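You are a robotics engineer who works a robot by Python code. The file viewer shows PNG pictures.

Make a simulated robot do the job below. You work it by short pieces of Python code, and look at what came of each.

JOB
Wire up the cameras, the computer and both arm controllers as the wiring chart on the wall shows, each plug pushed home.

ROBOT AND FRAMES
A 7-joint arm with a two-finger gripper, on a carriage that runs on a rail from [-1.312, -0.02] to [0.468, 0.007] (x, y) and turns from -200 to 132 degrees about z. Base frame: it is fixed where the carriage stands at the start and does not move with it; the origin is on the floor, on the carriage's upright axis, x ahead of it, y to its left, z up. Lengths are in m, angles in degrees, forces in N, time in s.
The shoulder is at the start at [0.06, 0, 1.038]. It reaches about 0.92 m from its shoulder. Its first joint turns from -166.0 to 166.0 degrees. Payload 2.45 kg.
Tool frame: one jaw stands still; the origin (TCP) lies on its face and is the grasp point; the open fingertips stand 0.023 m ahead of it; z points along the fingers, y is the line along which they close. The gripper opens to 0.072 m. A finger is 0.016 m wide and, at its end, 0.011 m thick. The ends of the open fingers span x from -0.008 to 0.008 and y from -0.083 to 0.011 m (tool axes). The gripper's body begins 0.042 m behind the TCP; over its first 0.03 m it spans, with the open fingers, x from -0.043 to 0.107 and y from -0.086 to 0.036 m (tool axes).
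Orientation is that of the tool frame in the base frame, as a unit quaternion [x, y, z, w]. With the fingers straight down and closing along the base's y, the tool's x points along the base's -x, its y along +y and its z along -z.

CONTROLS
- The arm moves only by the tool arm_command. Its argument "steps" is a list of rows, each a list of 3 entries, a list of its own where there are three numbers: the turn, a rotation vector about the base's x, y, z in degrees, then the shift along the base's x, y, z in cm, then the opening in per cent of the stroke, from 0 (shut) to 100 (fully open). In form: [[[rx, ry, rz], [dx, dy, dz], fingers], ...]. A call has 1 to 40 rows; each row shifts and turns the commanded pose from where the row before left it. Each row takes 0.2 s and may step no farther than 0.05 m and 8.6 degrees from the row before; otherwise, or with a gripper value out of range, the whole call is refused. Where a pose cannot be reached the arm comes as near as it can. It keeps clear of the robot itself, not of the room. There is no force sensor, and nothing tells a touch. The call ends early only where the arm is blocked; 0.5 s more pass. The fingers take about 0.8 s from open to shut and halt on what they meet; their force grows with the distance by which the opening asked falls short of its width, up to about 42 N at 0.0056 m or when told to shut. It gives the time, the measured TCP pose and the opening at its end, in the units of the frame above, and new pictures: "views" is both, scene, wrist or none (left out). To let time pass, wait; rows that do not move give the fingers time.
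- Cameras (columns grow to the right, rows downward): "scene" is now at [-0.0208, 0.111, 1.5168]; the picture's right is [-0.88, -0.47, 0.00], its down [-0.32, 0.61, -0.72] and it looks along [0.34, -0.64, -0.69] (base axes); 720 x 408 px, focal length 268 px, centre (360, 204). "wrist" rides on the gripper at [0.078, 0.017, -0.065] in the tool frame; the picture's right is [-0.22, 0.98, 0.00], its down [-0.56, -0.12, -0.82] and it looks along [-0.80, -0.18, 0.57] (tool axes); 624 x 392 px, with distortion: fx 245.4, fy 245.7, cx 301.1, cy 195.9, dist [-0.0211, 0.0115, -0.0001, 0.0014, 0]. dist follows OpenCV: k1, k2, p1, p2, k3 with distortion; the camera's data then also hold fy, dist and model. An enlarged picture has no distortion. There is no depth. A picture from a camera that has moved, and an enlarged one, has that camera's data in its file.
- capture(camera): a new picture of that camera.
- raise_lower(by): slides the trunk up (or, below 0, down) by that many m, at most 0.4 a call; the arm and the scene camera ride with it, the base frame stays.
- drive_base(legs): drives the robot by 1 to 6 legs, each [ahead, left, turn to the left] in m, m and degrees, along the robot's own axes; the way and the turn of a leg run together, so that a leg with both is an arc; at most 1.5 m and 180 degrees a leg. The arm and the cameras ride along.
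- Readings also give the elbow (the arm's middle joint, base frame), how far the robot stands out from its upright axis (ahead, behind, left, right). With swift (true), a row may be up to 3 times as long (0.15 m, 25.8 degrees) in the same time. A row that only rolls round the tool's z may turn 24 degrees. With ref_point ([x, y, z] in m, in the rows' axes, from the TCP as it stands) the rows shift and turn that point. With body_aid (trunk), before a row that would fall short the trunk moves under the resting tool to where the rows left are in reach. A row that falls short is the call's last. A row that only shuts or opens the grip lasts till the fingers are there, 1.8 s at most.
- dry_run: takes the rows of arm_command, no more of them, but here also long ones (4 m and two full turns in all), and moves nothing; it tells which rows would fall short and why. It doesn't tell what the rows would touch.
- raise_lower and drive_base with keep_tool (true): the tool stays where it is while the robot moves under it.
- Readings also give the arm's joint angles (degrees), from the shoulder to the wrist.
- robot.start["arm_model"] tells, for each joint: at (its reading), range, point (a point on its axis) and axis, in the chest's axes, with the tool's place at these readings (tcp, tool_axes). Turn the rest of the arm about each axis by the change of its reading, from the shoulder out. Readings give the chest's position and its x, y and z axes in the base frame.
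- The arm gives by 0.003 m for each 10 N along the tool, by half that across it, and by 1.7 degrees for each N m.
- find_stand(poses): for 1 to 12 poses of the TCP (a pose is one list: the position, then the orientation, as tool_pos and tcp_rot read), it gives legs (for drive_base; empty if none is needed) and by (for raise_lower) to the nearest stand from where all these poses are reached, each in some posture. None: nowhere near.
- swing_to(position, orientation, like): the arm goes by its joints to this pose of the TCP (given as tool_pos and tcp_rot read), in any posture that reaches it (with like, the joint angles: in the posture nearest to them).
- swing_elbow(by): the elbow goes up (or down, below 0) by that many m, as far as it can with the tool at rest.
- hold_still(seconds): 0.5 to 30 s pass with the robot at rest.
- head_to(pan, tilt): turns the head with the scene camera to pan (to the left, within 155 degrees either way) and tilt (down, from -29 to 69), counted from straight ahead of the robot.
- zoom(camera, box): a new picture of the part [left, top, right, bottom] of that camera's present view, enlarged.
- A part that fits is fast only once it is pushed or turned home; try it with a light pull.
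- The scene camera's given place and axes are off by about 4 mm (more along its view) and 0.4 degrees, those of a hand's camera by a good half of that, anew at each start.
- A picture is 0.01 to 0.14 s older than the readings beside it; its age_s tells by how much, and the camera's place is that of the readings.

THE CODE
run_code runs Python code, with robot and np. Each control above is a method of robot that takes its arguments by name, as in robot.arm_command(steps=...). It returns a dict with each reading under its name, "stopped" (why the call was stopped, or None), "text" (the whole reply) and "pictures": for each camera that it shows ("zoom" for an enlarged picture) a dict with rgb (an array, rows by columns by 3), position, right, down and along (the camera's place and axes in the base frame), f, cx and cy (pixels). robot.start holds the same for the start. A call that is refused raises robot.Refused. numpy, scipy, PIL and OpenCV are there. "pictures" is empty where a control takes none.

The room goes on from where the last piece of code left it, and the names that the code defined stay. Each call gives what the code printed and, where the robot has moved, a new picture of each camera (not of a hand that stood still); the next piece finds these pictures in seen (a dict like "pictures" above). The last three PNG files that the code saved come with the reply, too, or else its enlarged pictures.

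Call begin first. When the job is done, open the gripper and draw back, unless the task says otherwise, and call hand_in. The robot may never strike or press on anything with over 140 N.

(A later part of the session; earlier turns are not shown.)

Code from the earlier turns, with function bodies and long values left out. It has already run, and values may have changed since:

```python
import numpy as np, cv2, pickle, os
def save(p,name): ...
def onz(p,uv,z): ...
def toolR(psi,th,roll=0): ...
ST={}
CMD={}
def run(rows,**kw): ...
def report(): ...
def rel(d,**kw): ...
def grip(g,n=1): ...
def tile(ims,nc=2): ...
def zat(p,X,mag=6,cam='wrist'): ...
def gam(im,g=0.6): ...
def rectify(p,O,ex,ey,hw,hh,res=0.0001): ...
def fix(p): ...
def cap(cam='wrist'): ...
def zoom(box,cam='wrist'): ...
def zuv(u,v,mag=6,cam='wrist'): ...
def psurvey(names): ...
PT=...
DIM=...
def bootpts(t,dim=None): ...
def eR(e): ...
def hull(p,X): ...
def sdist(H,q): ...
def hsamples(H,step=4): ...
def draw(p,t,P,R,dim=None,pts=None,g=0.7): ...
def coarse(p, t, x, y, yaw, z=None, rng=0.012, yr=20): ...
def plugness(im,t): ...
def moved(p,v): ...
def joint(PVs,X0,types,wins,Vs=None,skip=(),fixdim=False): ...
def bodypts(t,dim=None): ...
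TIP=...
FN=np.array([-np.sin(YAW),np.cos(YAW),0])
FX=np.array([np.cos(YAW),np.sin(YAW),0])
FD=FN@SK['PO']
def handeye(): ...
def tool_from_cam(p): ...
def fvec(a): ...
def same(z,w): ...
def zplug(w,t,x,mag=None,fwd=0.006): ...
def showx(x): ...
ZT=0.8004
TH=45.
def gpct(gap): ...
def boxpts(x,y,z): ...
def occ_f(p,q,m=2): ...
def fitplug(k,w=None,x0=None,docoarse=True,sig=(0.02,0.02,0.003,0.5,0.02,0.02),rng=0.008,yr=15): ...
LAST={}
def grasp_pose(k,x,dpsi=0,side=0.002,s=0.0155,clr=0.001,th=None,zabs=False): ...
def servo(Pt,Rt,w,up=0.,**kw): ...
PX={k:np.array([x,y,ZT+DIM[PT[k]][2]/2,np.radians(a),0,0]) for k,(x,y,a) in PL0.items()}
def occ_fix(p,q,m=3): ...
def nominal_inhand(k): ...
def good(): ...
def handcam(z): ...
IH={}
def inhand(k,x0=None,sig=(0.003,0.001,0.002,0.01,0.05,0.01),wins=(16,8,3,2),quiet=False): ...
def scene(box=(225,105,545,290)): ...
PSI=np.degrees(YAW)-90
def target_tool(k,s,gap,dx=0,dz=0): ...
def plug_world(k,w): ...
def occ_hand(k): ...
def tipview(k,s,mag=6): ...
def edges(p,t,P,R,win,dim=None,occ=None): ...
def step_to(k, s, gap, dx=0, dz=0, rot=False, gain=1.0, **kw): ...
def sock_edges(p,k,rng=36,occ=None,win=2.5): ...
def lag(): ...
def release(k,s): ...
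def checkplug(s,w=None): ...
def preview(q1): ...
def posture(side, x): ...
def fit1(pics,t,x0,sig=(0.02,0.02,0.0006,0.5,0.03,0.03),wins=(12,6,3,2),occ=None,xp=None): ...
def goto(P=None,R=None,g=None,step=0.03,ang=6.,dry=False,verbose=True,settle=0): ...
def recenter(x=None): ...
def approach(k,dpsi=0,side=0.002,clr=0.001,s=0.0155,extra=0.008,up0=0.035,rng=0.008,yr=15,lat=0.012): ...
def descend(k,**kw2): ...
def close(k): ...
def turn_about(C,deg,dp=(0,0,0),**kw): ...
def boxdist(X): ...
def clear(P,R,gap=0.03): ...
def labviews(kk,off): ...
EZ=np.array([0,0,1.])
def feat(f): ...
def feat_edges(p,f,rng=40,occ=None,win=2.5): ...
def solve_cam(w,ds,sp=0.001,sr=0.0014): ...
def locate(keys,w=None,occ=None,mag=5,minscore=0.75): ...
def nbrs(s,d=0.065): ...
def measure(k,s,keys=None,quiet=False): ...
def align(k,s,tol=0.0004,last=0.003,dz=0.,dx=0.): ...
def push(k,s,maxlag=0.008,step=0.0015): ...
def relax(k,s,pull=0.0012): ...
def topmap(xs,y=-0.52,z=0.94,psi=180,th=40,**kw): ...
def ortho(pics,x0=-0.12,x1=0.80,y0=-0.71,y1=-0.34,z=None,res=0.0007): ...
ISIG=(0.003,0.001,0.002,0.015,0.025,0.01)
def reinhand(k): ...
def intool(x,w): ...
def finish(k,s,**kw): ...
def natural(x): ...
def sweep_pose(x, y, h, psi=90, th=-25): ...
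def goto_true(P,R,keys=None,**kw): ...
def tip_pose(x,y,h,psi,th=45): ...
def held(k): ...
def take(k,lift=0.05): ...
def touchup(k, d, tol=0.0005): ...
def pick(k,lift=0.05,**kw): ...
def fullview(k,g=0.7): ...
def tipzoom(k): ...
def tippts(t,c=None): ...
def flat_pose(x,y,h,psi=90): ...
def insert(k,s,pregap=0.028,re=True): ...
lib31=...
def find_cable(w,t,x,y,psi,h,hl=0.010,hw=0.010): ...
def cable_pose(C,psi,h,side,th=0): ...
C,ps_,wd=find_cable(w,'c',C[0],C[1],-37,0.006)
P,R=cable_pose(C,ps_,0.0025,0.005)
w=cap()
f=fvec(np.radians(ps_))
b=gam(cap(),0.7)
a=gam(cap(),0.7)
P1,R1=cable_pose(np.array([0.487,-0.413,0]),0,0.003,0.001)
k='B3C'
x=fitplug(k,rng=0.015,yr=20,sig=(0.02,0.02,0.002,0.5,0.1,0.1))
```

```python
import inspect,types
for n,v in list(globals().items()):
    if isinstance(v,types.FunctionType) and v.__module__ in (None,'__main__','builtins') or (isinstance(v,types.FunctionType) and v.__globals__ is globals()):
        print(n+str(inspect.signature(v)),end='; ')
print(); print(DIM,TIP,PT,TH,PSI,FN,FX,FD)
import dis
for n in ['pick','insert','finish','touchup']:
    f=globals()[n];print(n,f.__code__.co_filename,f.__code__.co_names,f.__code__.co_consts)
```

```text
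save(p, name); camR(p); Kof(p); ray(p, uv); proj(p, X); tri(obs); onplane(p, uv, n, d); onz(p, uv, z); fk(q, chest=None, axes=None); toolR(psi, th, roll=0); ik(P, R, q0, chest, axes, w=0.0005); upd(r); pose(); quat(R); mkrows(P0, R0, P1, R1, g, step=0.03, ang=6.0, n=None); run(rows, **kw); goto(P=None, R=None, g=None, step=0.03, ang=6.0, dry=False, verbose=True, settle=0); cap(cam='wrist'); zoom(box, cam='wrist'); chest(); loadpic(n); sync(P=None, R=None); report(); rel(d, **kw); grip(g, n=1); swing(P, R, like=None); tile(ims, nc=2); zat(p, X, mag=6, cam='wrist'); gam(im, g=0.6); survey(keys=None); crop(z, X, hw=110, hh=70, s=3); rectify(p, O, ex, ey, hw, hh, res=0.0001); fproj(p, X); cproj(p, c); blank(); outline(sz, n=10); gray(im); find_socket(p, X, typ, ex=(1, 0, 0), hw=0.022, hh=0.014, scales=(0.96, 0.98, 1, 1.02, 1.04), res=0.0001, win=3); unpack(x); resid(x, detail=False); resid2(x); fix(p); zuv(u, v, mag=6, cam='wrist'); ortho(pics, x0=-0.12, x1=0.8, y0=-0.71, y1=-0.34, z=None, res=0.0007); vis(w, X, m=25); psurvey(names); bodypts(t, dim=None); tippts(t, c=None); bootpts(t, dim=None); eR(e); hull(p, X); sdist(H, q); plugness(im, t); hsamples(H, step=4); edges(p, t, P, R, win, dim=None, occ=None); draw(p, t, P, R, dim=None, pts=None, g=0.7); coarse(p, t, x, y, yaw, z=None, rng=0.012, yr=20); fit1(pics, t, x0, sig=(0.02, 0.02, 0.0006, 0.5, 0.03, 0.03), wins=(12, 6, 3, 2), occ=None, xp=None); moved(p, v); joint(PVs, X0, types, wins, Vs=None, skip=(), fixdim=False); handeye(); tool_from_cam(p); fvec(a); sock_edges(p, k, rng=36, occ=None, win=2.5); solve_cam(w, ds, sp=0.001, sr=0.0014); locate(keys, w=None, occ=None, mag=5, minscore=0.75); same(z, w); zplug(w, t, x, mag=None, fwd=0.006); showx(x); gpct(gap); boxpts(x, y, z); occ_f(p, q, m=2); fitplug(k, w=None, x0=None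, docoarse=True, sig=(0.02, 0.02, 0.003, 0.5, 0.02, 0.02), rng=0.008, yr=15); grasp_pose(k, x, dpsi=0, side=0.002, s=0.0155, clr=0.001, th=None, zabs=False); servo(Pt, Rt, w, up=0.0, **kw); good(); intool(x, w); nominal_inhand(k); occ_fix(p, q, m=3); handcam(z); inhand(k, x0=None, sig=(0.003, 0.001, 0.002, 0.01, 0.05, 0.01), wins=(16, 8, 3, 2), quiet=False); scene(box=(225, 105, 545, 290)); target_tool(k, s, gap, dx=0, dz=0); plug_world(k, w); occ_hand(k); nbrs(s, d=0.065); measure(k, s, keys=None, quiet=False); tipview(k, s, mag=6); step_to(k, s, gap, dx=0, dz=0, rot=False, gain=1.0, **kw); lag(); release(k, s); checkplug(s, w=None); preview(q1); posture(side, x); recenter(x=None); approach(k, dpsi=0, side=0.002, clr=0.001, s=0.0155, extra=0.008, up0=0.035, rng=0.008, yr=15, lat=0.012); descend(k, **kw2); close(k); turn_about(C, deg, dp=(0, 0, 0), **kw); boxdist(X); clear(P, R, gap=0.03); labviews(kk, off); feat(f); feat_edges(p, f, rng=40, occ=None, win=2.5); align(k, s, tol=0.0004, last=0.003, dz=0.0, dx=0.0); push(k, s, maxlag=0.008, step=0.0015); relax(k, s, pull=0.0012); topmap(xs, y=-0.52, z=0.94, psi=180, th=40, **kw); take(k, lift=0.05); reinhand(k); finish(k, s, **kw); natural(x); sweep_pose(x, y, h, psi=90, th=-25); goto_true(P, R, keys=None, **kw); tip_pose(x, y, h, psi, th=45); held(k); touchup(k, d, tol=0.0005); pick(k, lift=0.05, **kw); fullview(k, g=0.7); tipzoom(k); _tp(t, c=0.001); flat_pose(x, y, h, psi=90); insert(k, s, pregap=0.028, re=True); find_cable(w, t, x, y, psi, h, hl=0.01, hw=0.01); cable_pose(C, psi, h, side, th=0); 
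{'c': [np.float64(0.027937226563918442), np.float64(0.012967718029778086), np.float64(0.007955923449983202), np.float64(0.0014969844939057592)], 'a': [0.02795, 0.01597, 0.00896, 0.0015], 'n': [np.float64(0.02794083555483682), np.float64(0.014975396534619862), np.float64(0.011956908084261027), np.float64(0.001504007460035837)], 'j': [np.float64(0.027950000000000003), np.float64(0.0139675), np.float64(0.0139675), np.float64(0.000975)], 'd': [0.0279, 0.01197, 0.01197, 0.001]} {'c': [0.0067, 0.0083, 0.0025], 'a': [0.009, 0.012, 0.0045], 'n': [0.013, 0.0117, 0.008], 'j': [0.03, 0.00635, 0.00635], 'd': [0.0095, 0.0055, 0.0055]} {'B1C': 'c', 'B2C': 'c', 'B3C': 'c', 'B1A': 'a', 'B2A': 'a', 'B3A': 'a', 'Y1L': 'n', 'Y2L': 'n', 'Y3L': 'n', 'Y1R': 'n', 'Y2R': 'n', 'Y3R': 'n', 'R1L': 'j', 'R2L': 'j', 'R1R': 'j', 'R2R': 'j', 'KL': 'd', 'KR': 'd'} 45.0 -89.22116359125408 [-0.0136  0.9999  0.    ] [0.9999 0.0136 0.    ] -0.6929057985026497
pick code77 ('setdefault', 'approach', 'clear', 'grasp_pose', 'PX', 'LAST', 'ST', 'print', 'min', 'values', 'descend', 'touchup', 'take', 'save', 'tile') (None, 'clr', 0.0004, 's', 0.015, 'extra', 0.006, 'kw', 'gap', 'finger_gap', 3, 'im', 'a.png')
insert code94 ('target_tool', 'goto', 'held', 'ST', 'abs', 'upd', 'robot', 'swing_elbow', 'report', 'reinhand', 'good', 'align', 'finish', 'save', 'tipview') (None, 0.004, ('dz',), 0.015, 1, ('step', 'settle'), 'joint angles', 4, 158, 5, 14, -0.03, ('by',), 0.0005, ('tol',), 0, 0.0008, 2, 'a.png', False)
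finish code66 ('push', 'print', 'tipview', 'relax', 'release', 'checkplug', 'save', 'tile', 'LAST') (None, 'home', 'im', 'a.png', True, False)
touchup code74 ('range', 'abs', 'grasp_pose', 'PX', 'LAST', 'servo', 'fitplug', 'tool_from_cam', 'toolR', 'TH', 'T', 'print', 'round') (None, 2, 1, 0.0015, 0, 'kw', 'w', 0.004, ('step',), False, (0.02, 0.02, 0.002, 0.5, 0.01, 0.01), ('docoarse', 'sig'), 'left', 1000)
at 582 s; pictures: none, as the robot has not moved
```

```python
report()
goto([0.46,-0.46,0.97],verbose=False)
ps=topmap([0.62,0.50,0.38,0.26,0.14],y=-0.52,z=0.96,psi=0,th=40)
save(ortho(ps),'a.png')
save(scene(),'b.png')
report()
```

```text
at [ 0.4586 -0.439   0.9193] err [-1.4  1.  -0.7] [-0.07 -0.13 -0.15] q [-7.2, 33.1, -7.0, 130.0, 59.8, 53.8, 9.8] gap 0.029
at [ 0.1387 -0.5186  0.9596] err [-1.3  1.4 -0.4] [-0.   -0.24 -0.  ] q [25.8, 44.1, -12.1, 92.9, 13.9, 91.0, 4.4] gap 0.029
at 589 s; pictures: scene, wrist, a.png, b.png
```

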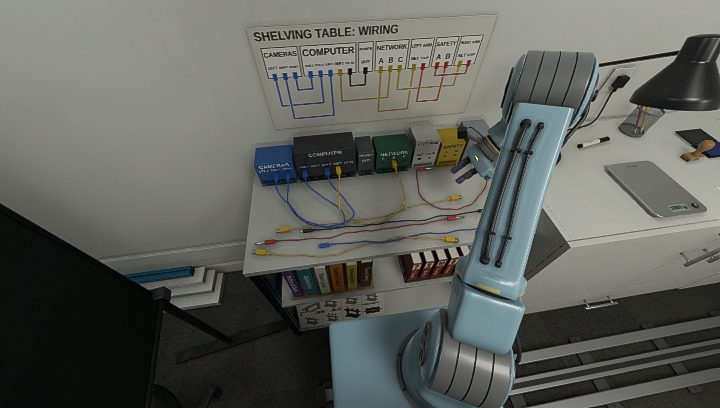

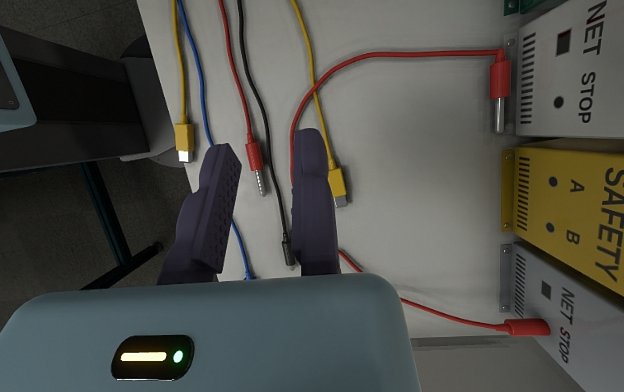

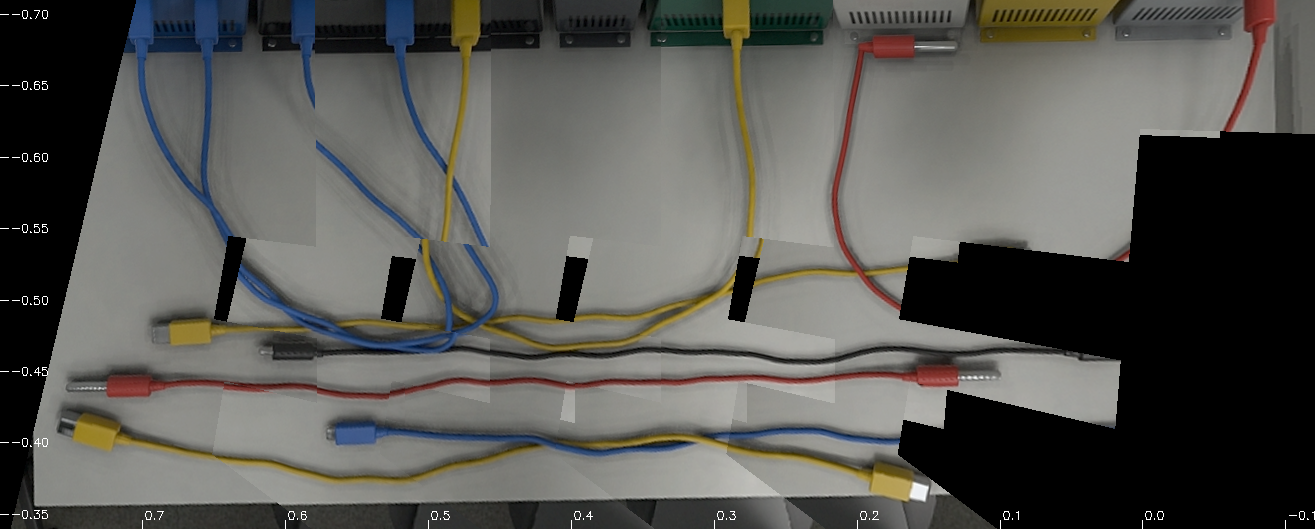

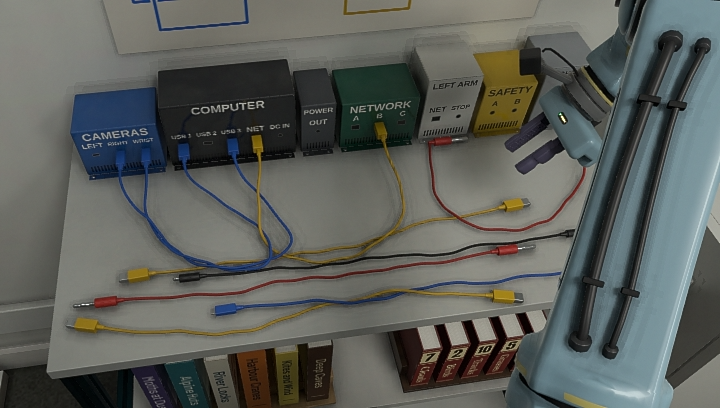

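```python
posture('R',0.25)
x=PX['Y2R'];Pg,Rg=grasp_pose('Y2R',x)
goto(Pg+[0,0,0.09],Rg,g=45,step=0.04,ang=8)
w=cap();save(gam(w,0.7),'b.png')
x=fitplug('Y2R',w=w,rng=0.015,yr=20);print(showx(x),LAST['e']);save(LAST['im'],'a.png')
```

```text
swing [  2.  17.   6. 119. -64.  67. -74.] [ 0.1304 -0.548   1.0247] [ 0.3541 -0.1963  1.4146]
at [ 0.2502 -0.4604  1.0596] err [ 0.2 -0.4 -0.4] [0.03 0.02 0.11] q [1.2, 16.8, 5.3, 119.2, -63.5, 66.2, -74.4] gap 0.029
at [ 0.1176 -0.5198  0.9102] err [ 0.1 -0.5 -2.8] [-0.   -0.03  0.09] q [6.3, 41.2, -5.9, 114.9, -90.6, 46.5, -47.8] gap 0.0319
[ 0.0819 -0.541   0.8064] [175.   0.   0.] (9.0, 0)
at 597 s; pictures: scene, wrist, b.png, a.png
```

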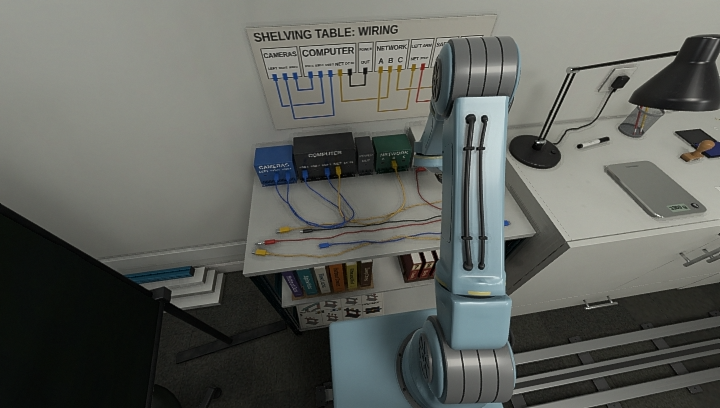

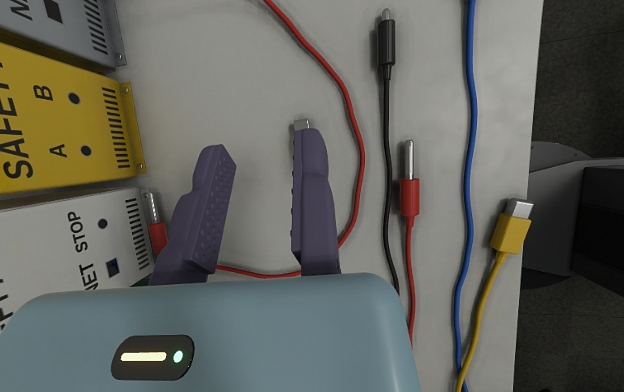

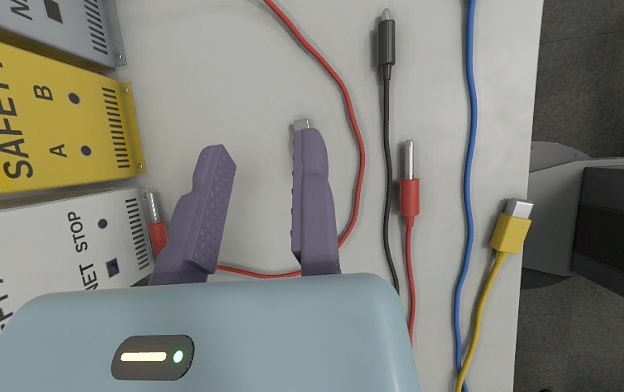

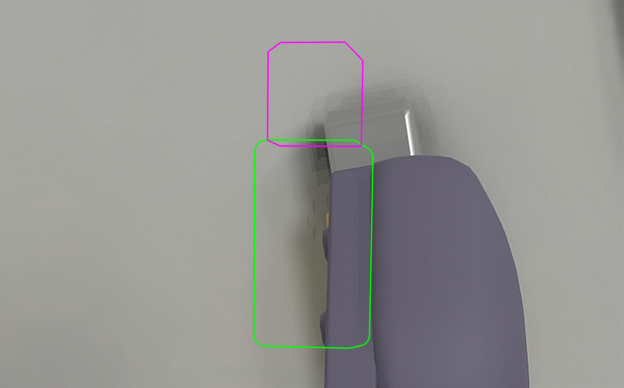

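```python
print(onz(w,(302,120),ZT+0.008))
print(pickle.dumps is not None)
PX['Y2R']=np.array([0.0923,-0.531,0.8064,3.2289,0,0])
pick('Y2R',lift=0.035)
report()
```

```text
[ 0.0784 -0.5319  0.8084]
True
at [ 0.1244 -0.5049  0.8562] err [ 0.5  1.8 -1.2] [-0.15 -0.04  0.02] q [4.7, 47.4, -7.2, 117.2, -98.6, 44.2, -34.0] gap 0.035
[ 0.0911 -0.5309  0.8075] [185.1  -0.4   0.1] (0.11, 196)
[ 0.0906 -0.5321  0.8076] [185.   -0.6   0.1] (0.11, 112)
{'body': 86, 'flange': 130, 'wrist': 107, 'cam': 168, 'fing': 134}
left to go (fwd,left,up) mm [1.5 0.1 1.1] [ 0.0923 -0.5311  0.8076] [185.   -0.5   0.2] (0.13, 131) tcp z 0.8226 0.8234
left [ 0.3 -0.5  0.1]
gap 0.0136
before grip [ 25.9    8.92 -15.93]
in hand [ 25.53   8.08 -16.09] [-0.3  -0.09  0.08] (0.22, 109)
in hand [ 25.53   8.12 -16.12] [-0.19 -0.03  0.17] (0.22, 104)
Traceback (most recent call last):
  File "code108", line 4, in <module>
    pick('Y2R',lift=0.035)
    ~~~~^^^^^^^^^^^^^^^^^^
  File "code77", line 5, in pick
    a=take(k,lift);save(tile([a0,LAST['im']]),'a.png')
RuntimeError: plug not held, gap 0.0
at 605 s; pictures: scene, wrist, 1838_zoom.png, 1841_zoom.png, 1843_zoom.png
```

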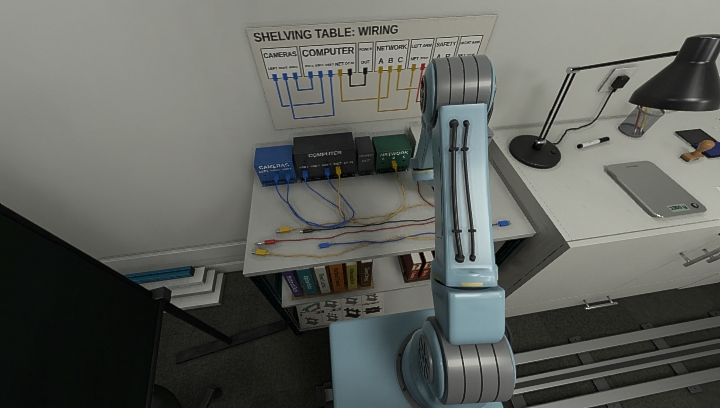

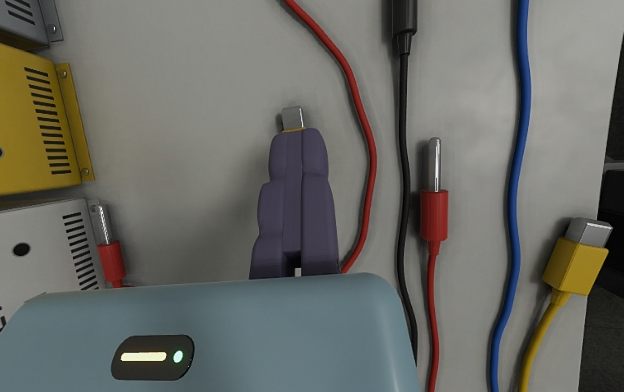

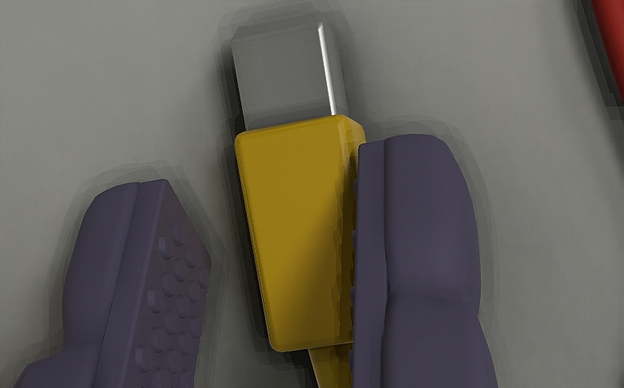

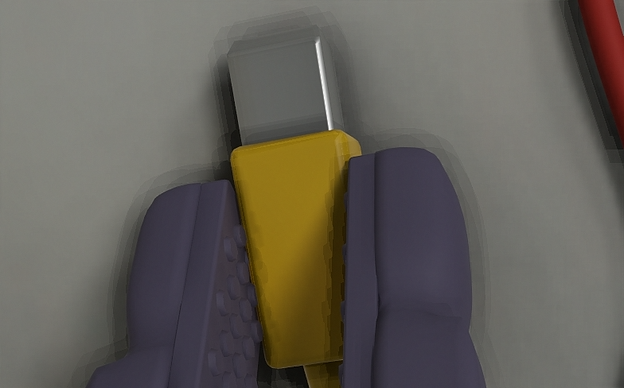

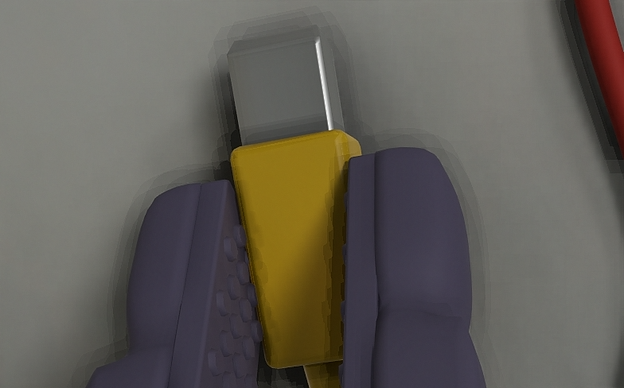

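```python
report()
print(CMD['P'])
rel([0,0,0.01],verbose=False);grip(45,3)
Pg,Rg=grasp_pose('Y2R',PX['Y2R'])
goto(Pg+[0,0,0.04]+Rg[:,1]*0.012-fvec(PX['Y2R'][3])*0.008,Rg,settle=2)
w=cap();save(gam(w,0.7),'b.png')
x=fitplug('Y2R',w=w,rng=0.01,yr=20);print(showx(x),LAST['e']);save(LAST['im'],'a.png')
```

```text
at [ 0.116  -0.5199  0.8582] err [-0.5 -0.3 -0.2] [-0.27  0.01  0.05] q [5.1, 48.0, -7.6, 114.3, -96.1, 44.1, -37.8] gap 0.0
[ 0.1165 -0.5196  0.8584]
at [ 0.1222 -0.5073  0.8668] err [-0.5 -0.7  1.3] [-0.06  0.33  0.14] q [4.3, 46.2, -7.9, 117.3, -97.2, 44.1, -35.8] gap 0.032
[ 0.0904 -0.5289  0.8081] [184.5  -0.4   0.1] (0.14, 161)
at 607 s; pictures: scene, wrist, b.png, a.png
```

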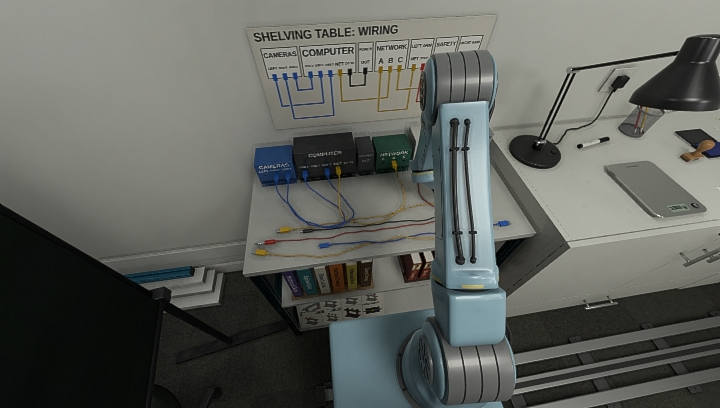

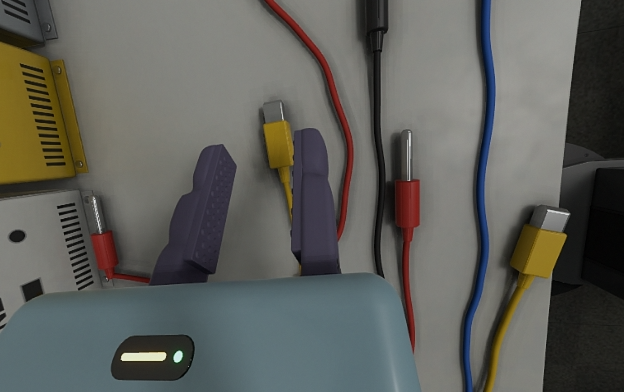

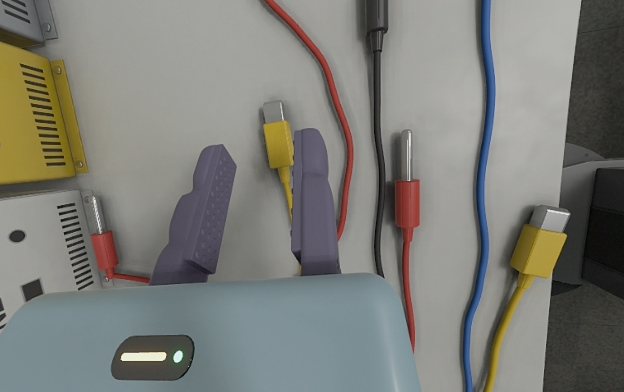

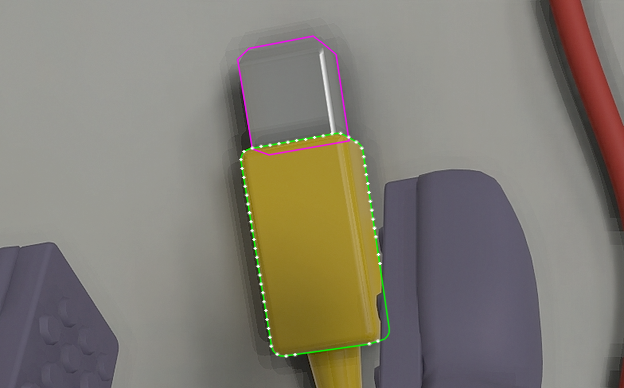

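```python
pick('Y2R',lift=0.02)
run([[[0,0,0],[0,0,0],0.]]*5);held('Y2R')
x=inhand('Y2R',IH['Y2R'],sig=ISIG,wins=(6,3,2.5,2))
report()
```

```text
at [ 0.1213 -0.5043  0.8584] err [-0.9  0.6 -0.8] [0.02 0.33 0.1 ] q [4.3, 47.1, -8.0, 117.3, -97.7, 44.0, -34.5] gap 0.0348
[ 0.0907 -0.5281  0.808 ] [184.4  -0.5   0. ] (0.11, 192)
[ 0.0898 -0.5294  0.8082] [184.4  -0.6   0.2] (0.13, 122)
{'body': 88, 'flange': 132, 'wrist': 108, 'cam': 171, 'fing': 137}
left to go (fwd,left,up) mm [-0.8  0.8 -0.1] [ 0.0897 -0.5303  0.8077] [184.2  -0.6   0.3] (0.13, 129) tcp z 0.8239 0.8237
gap 0.0136
before grip [ 24.93  10.2  -16.07]
in hand [ 24.79   8.1  -16.15] [-0.29 -0.17  0.02] (0.22, 109)
in hand [ 24.79   8.12 -16.12] [-0.25 -0.28  0.02] (0.28, 111)
in hand [ 24.9    8.27 -16.6 ] [-0.   -0.78  0.06] (0.23, 125)
in hand [ 24.91   8.29 -16.6 ] [ 0.05 -0.92  0.12] (0.25, 126)
at [ 0.1156 -0.5192  0.8434] err [ 0.5 -1.2  0.2] [-0.    0.   -0.04] q [6.1, 49.8, -6.6, 113.8, -97.6, 44.2, -35.6] gap 0.0136
at 616 s; pictures: scene, wrist, a.png
```

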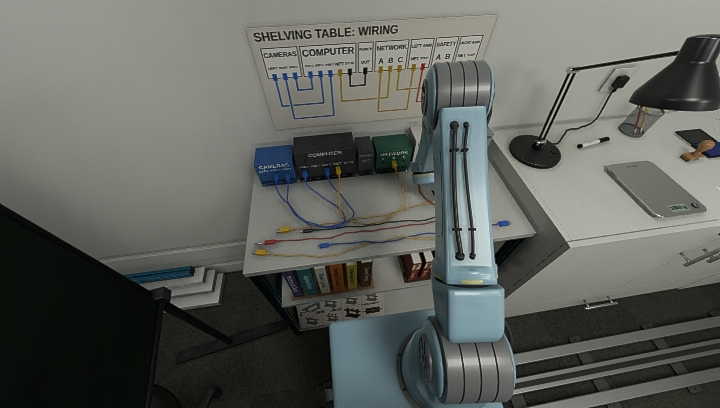

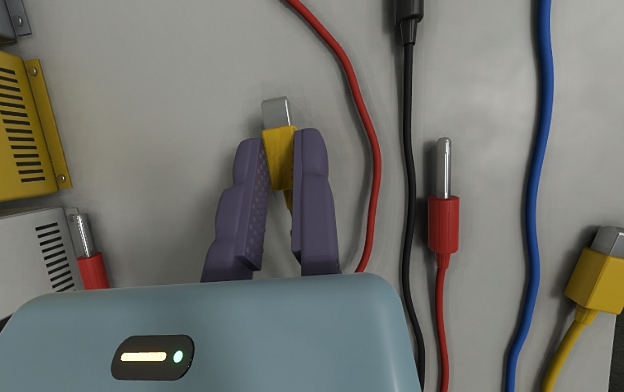

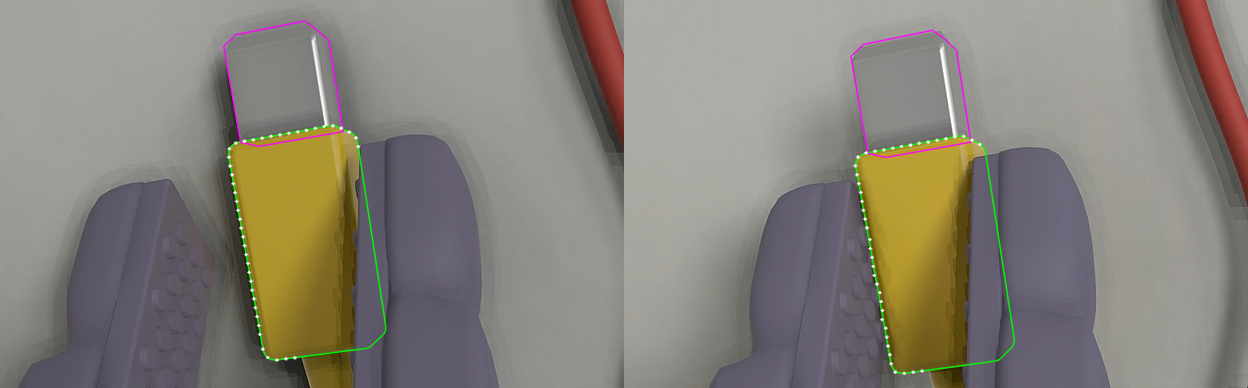

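```python
sc=cap('scene');print(onz(sc,(535,152),0.90),onz(sc,(512,150),0.90),onz(sc,(593,143),0.89))
ims=[]
goto([0.10,-0.53,0.875],step=0.008,verbose=False);held('Y2R')
goto([0.04,-0.545,0.885],step=0.01,verbose=False,settle=1);held('Y2R');ims.append(zoom((255,165,415,255),'scene'))
goto([0.0,-0.555,0.90],step=0.008,settle=1);held('Y2R');ims.append(zoom((255,165,415,255),'scene'))
print(ST['elbow'])
save(tile(ims),'a.png')
```

```text
[-0.1767 -0.6122  0.9   ] [-0.1049 -0.6329  0.9   ] [-0.4168 -0.6369  0.89  ]
at [-0.0006 -0.5544  0.8989] err [-0.6  0.6 -1.1] [-0.02 -0.1   0.22] q [17.5, 48.1, -7.4, 99.9, -86.5, 40.5, -60.3] gap 0.0136
[0.2287, -0.3664, 1.281]
at 622 s; pictures: scene, wrist, a.png
```

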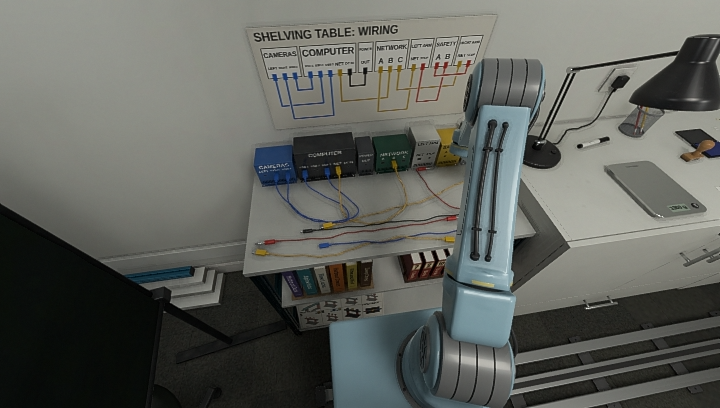

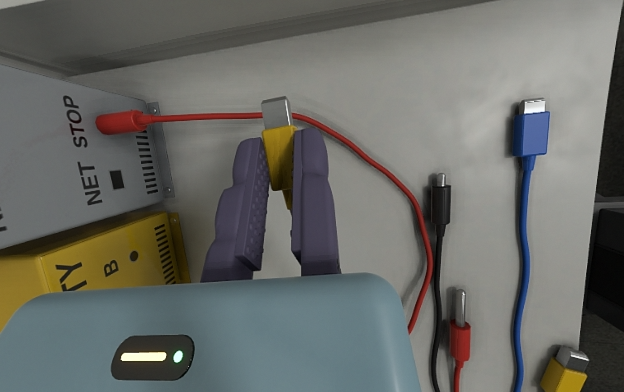

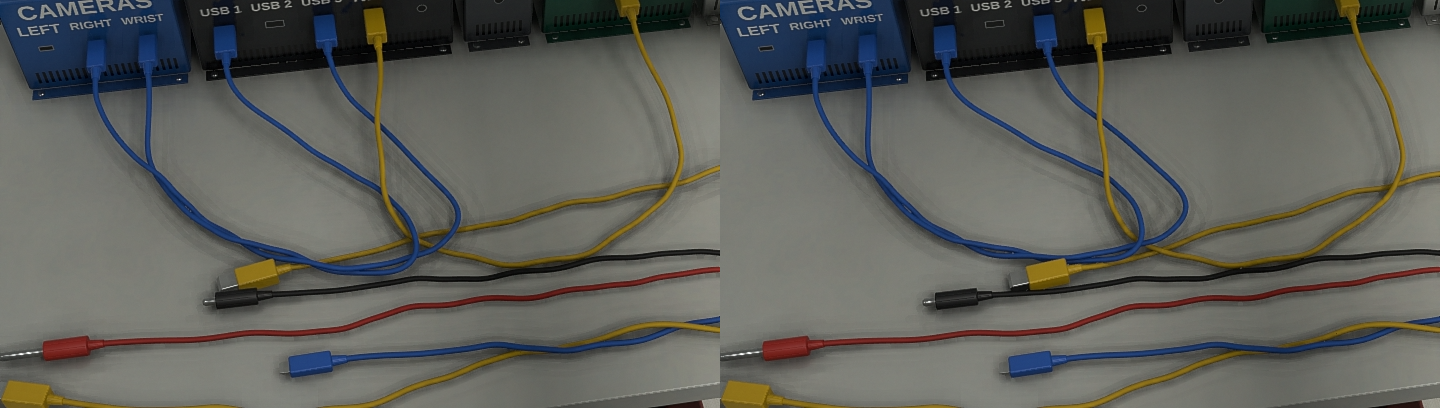

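```python
ims=[]
goto([-0.03,-0.55,0.92],step=0.008,settle=1,verbose=False);held('Y2R');ims.append(zoom((295,160,455,250),'scene'))
goto([-0.055,-0.535,0.95],step=0.008,settle=1);held('Y2R');ims.append(zoom((295,160,455,250),'scene'))
print(ST['elbow'])
save(tile(ims),'a.png')
```

```text
at [-0.0558 -0.535   0.9501] err [-0.8  0.   0.1] [-0.12 -0.11  0.26] q [24.0, 43.5, -7.1, 98.1, -82.2, 38.5, -71.2] gap 0.0136
[0.2026, -0.3325, 1.3062]
at 626 s; pictures: scene, wrist, a.png
```

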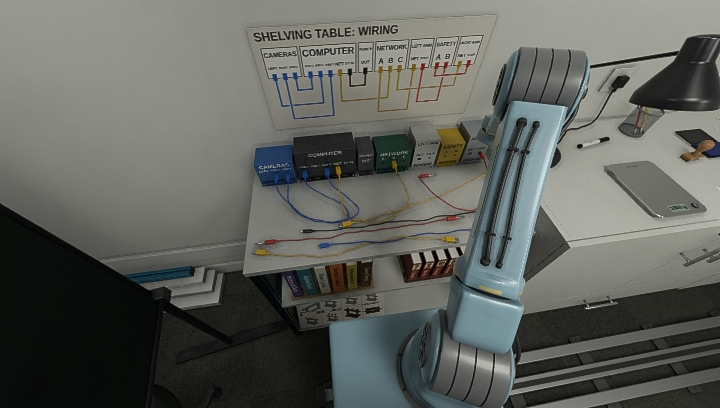

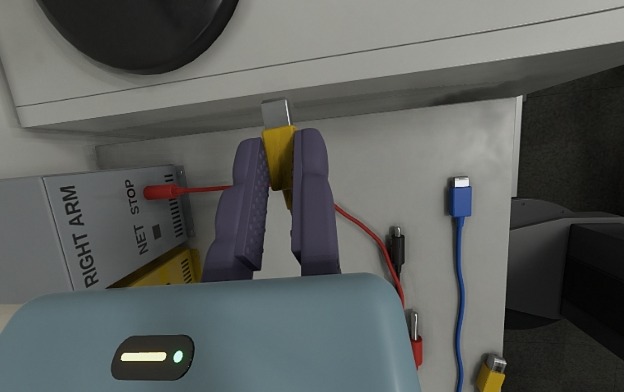

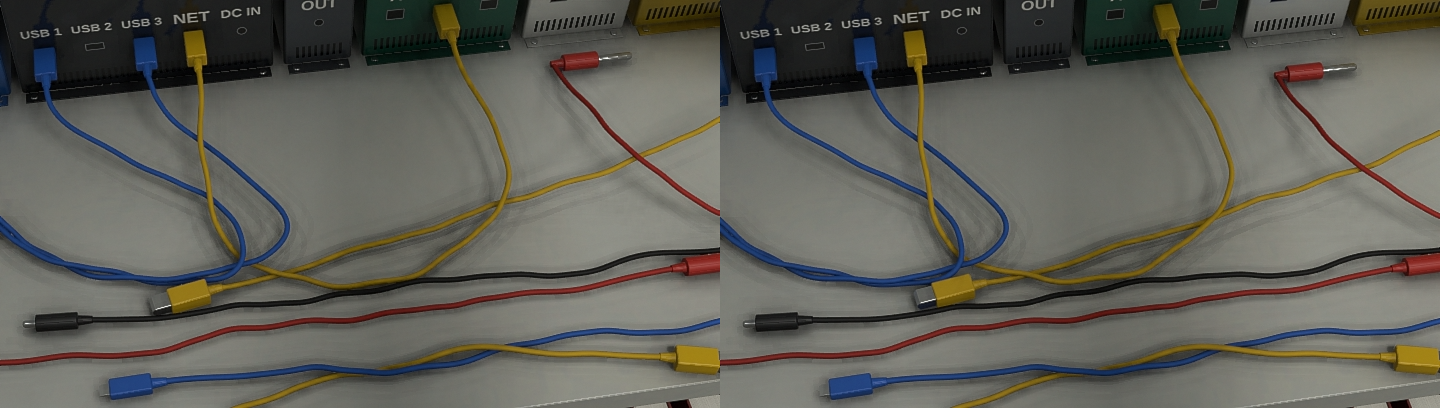

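```python
ims=[]
goto([-0.055,-0.535,0.99],step=0.008,settle=1,verbose=False);held('Y2R');ims.append(zoom((315,150,495,252),'scene'))
goto([-0.055,-0.535,1.025],step=0.008,settle=1);held('Y2R');ims.append(zoom((315,150,495,252),'scene'))
print(ST['elbow'])
save(tile(ims),'a.png')
```

```text
at [-0.0551 -0.5365  1.0227] err [-0.1 -1.5 -2.3] [-0.12 -0.11  0.26] q [26.0, 36.6, -4.2, 95.6, -74.6, 44.4, -86.5] gap 0.0136
[0.2093, -0.296, 1.3392]
at 630 s; pictures: scene, wrist, a.png
```

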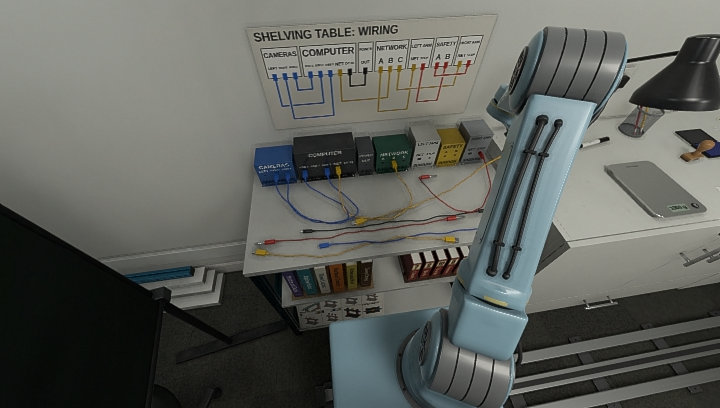

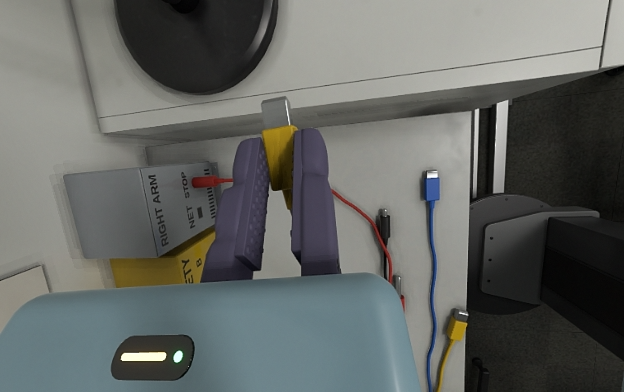

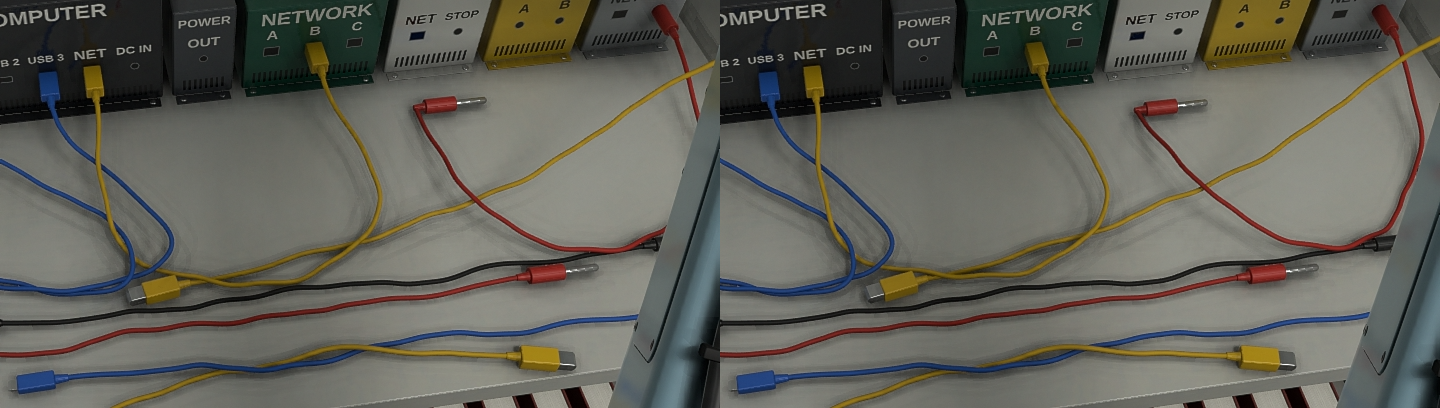

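```python
k,s='Y2R','RN'
Pt,Rt=target_tool(k,s,0.04,dz=0.06);print(Pt,clear(*target_tool(k,s,-0.013),gap=0.015))
goto([-0.03,-0.57,0.96],toolR(225,45),step=0.015,ang=5);held(k);print(ST['elbow'])
goto(Pt,Rt,step=0.015,ang=5,settle=1);held(k);print(ST['elbow'])
print(insert(k,s))
save(scene(),'b.png')
```

```text
[-0.0148 -0.6155  0.9225] {'body': 37, 'flange': 46, 'wrist': 62, 'cam': 21, 'fing': 3}
at [-0.0308 -0.5701  0.9621] err [-0.8 -0.1  2.1] [-0.05  0.17 -0.07] q [37.1, 39.0, 6.4, 105.3, -131.3, 17.0, -50.4] gap 0.0136
[0.1615, -0.2831, 1.3288]
at [-0.0152 -0.6145  0.9214] err [-0.4  1.  -1.1] [-0.09 -0.15  0.06] q [60.0, 52.9, 33.9, 93.7, -140.8, -8.2, -80.6] gap 0.0136
[0.0452, -0.2457, 1.2577]
at [-0.0157 -0.6294  0.8644] err [-1.1 -1.9 -2.1] [-0.12 -0.18 -0.01] q [59.9, 60.9, 36.0, 90.8, -142.9, -3.1, -85.4] gap 0.0136
at [-0.0156 -0.629   0.8646] err [-1.  -1.5 -1.9] [0.06 0.22 0.09] q [12.1, 63.4, -42.6, 91.0, -51.4, -63.3, -99.1] gap 0.0136
in hand [ 24.99   8.33 -16.75] [-0.04 -1.3   0.07] (0.3, 112)
use [ 24.95   8.3  -16.68] [-0.02 -1.04  0.06]
tip [-3.1  28.98  2.63] ang [ 0.  -0.  -0.3] lag [-3.1  0.9 -1.2] sRN,lRN,sSB,lSB e0.34 sdz0.14
tip [ 0.4  19.76 -0.01] ang [-0.  -0.1  0.1] lag [-2.7  0.7 -1.3] sRN,lRN,lRS,sSB,lSB e0.32 sdz0.10
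tip [-0.04  8.04 -0.66] ang [ 0.  -0.1  0.1] lag [-2.8  0.8 -2. ] sRN,lRN,lRS,sSB,lSB e0.25 sdz0.09
tip [0.58 3.71 0.26] ang [-0.  -0.1  0.1] lag [-2.2  0.5 -1.8] sRN,lRN,lRS,sSB,lSB e0.27 sdz0.10
tip [0.28 2.92 0.13] ang [-0.  -0.2  0.2] lag [-2.1  0.5 -1.8] lRN,lRS,sSB,lSB e0.32 sdz0.10
tip [0.04 1.38 0.26] ang [-0.  -0.1  0.2] lag [-2.2  1.5 -1.6] lRN,lRS,sSB,lSB e0.24 sdz0.10
tip [-0.19 -0.45  0.34] ang [ 0.  -0.1  0.2] lag [-2.5  1.2 -1.4] lRN,lRS,sSB,lSB e0.24 sdz0.10
tip [-0.31 -1.59  0.35] ang [ 0.  -0.1  0.1] lag [-2.6  1.5 -1.4] lRN,lRS,sSB,lSB e0.22 sdz0.11
tip [-0.35 -2.32 -0.47] ang [ 0.  -0.   0.2] lag [-2.6  2.3 -2.1] lRN,lRS,sSB,lSB e0.31 sdz0.10
tip [-0.05 -3.52 -0.52] ang [0.1 0.2 0.3] lag [-2.2  2.5 -1.7] lRN,lRS,sSB,lSB e0.29 sdz0.11
tip [-0.06 -7.09 -0.53] ang [0.2 0.2 0.3] lag [-2.2  2.9 -1.6] lRN,lRS,sSB,lSB e0.30 sdz0.12
tip [-0.13 -8.02 -0.56] ang [0.4 0.1 0.3] lag [-2.4  4.5 -1.6] lRN,lRS,lSB e0.18 sdz0.12
tip [-0.16 -8.71 -0.53] ang [0.5 0.4 0.4] lag [-2.4  5.8 -1.1] lRN,lRS,sSB,lSB e0.31 sdz0.13
tip [-0.17 -9.42 -0.5 ] ang [0.4 0.5 0.3] lag [-2.3  7.  -0.8] lRN,lRS,sSB,lSB e0.31 sdz0.13
tip [ -0.11 -12.46  -0.55] ang [0.4 0.4 0.4] lag [-2.1  5.5 -0.8] lRN,lRS,sSB,lSB e0.25 sdz0.14
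tip [ -0.13 -13.33  -0.52] ang [0.5 0.4 0.4] lag [-2.3  6.1 -0.8] lRN,lRS,sSB,lSB e0.25 sdz0.14
tip [ -0.16 -13.39  -0.56] ang [0.5 0.6 0.5] lag [-2.3  7.5 -0.7] lRN,lRS,sSB,lSB e0.23 sdz0.15
home
tip [ -0.15 -13.42  -0.49] ang [0.2 0.  0.3] lag [-1.8 -0.5 -2.1] lRN,lRS,sSB,lSB e0.29 sdz0.14
holds a light pull
RN Y2R shoulder x,gap,z [-0.25 -0.35 -0.13] [-0.  -1.   0.2] (0.28, 189) 4
True
at 656 s; pictures: scene, wrist, a.png, b.png
```

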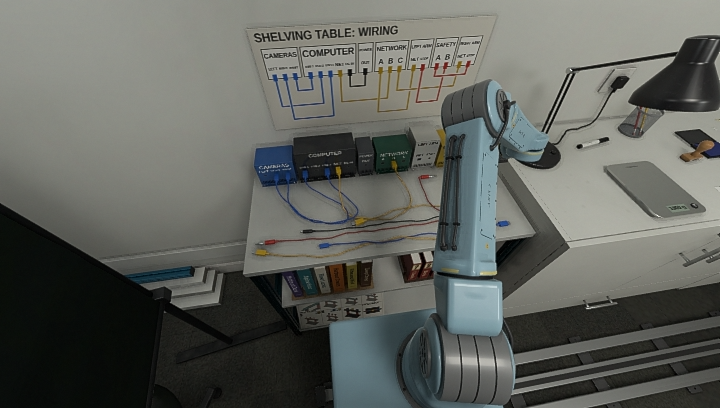

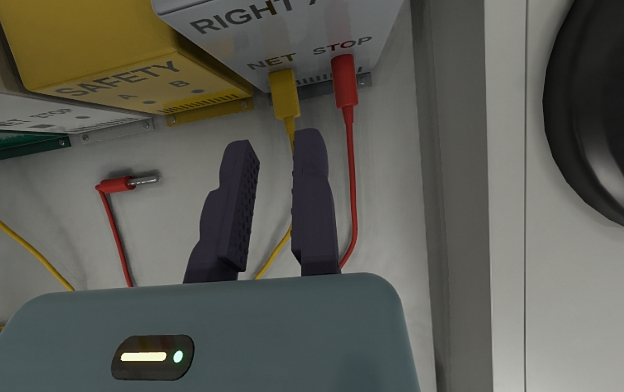

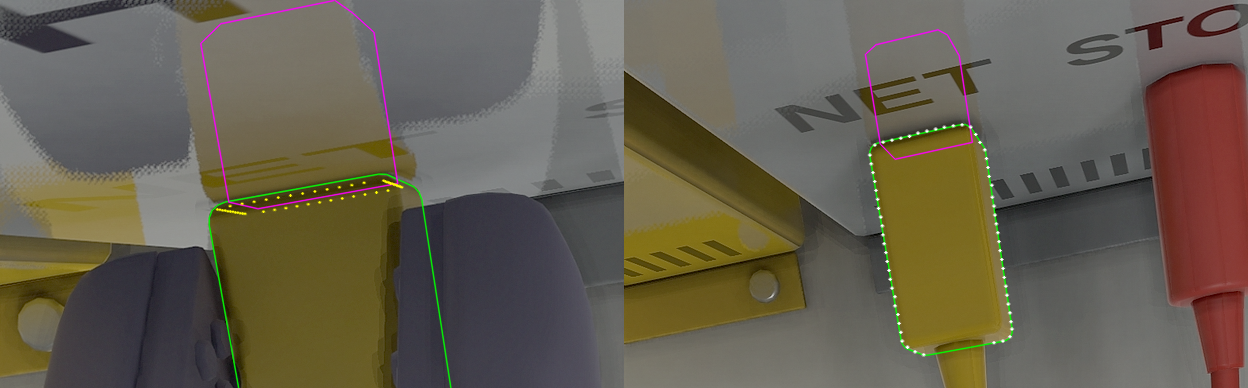

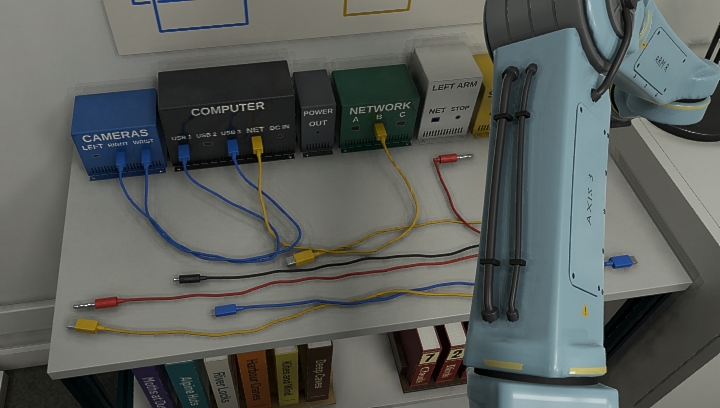

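```python
goto([0.0,-0.57,0.98],verbose=False)
goto([0.15,-0.50,1.02],verbose=True,step=0.03)
posture('R',0.25)
ps=topmap([0.44,0.33,0.22,0.12,0.04],y=-0.53,z=0.96,psi=180,th=40)
save(ortho(ps,x1=0.6,res=0.0006),'a.png');report()
```

```text
at [ 0.148  -0.4998  1.0189] err [-2.   0.2 -1.1] [-0.19  0.02  0.15] q [-16.0, 30.8, -58.7, 129.6, -59.6, -56.2, -106.6] gap 0.0197
at [ 0.2464 -0.461   1.0599] err [-3.6 -1.  -0.1] [ 0.03 -0.09  0.11] q [-38.2, 21.6, -43.9, 119.1, -42.6, 53.9, -87.9] gap 0.0197
at [ 0.0401 -0.5329  0.9593] err [ 0.1 -2.9 -0.7] [-0.07 -0.01  0.15] q [-4.9, 43.9, -36.4, 104.2, -37.8, 30.1, -91.9] gap 0.029
at 671 s; pictures: scene, wrist, a.png
```

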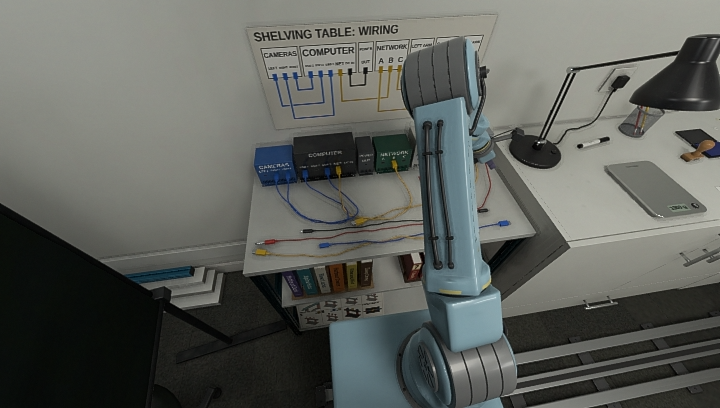

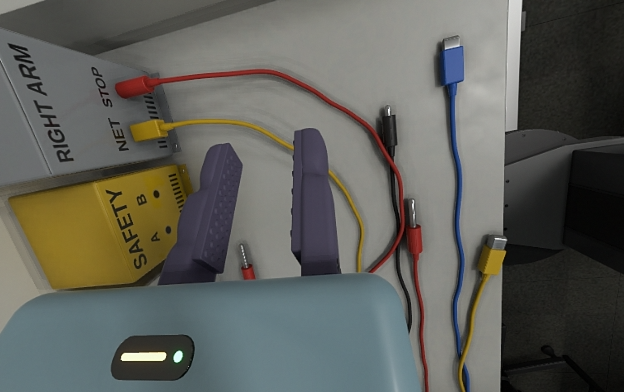

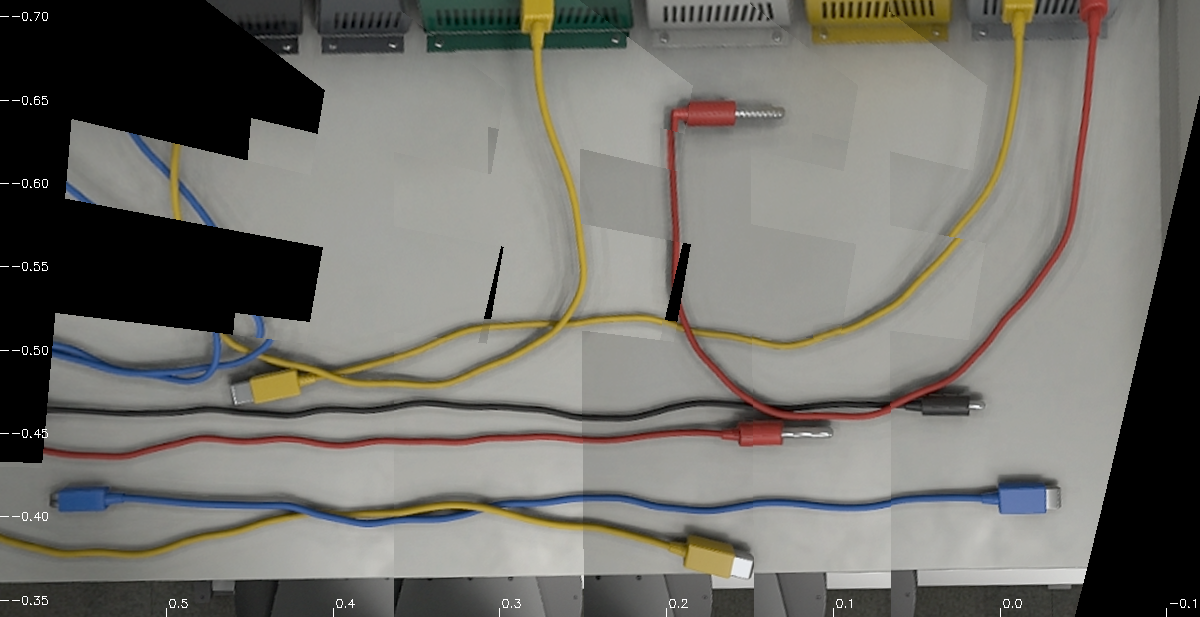

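```python
goto([0.12,-0.50,1.0],verbose=False);recenter()
natural(0.22)
h=0.003
P,R=cable_pose(np.array([0.194,-0.60,0]),90,0.03,0.012,th=-10)
goto(P+[0,0,0.03],R,g=gpct(0.028),step=0.03,verbose=False);goto(P,R,settle=2)
w=cap();C,psi,wd=find_cable(w,'j',0.194,-0.60,90,0.004);print(C,psi,wd)
save(gam(w,0.7),'b.png');save(LAST['im'],'a.png')
```

```text
elbow [0.3466, -0.2972, 1.3645] [-7.3, 31.6, -25.7, 113.6, -57.5, 42.0, -76.8]
swing [ 15.  16.  -1. 118.  -6.  42. -31.] [ 0.134  -0.5496  1.0128] [ 0.3711 -0.1975  1.4181]
at [ 0.2197 -0.4809  1.0413] err [-0.3 -0.9  1.3] [-0.06 -0.01 -0.08] q [15.0, 16.2, -1.0, 117.9, -5.5, 42.2, -31.3] gap 0.029
at [ 0.206  -0.6036  0.8556] err [-0.   0.3  1.2] [-0.06 -0.01 -0.08] q [13.6, 47.2, 0.1, 99.8, -0.7, 27.1, -26.1] gap 0.029
[ 0.1947 -0.6     0.8044] 91.09285880686325 0.00425
at 680 s; pictures: scene, wrist, b.png, a.png
```

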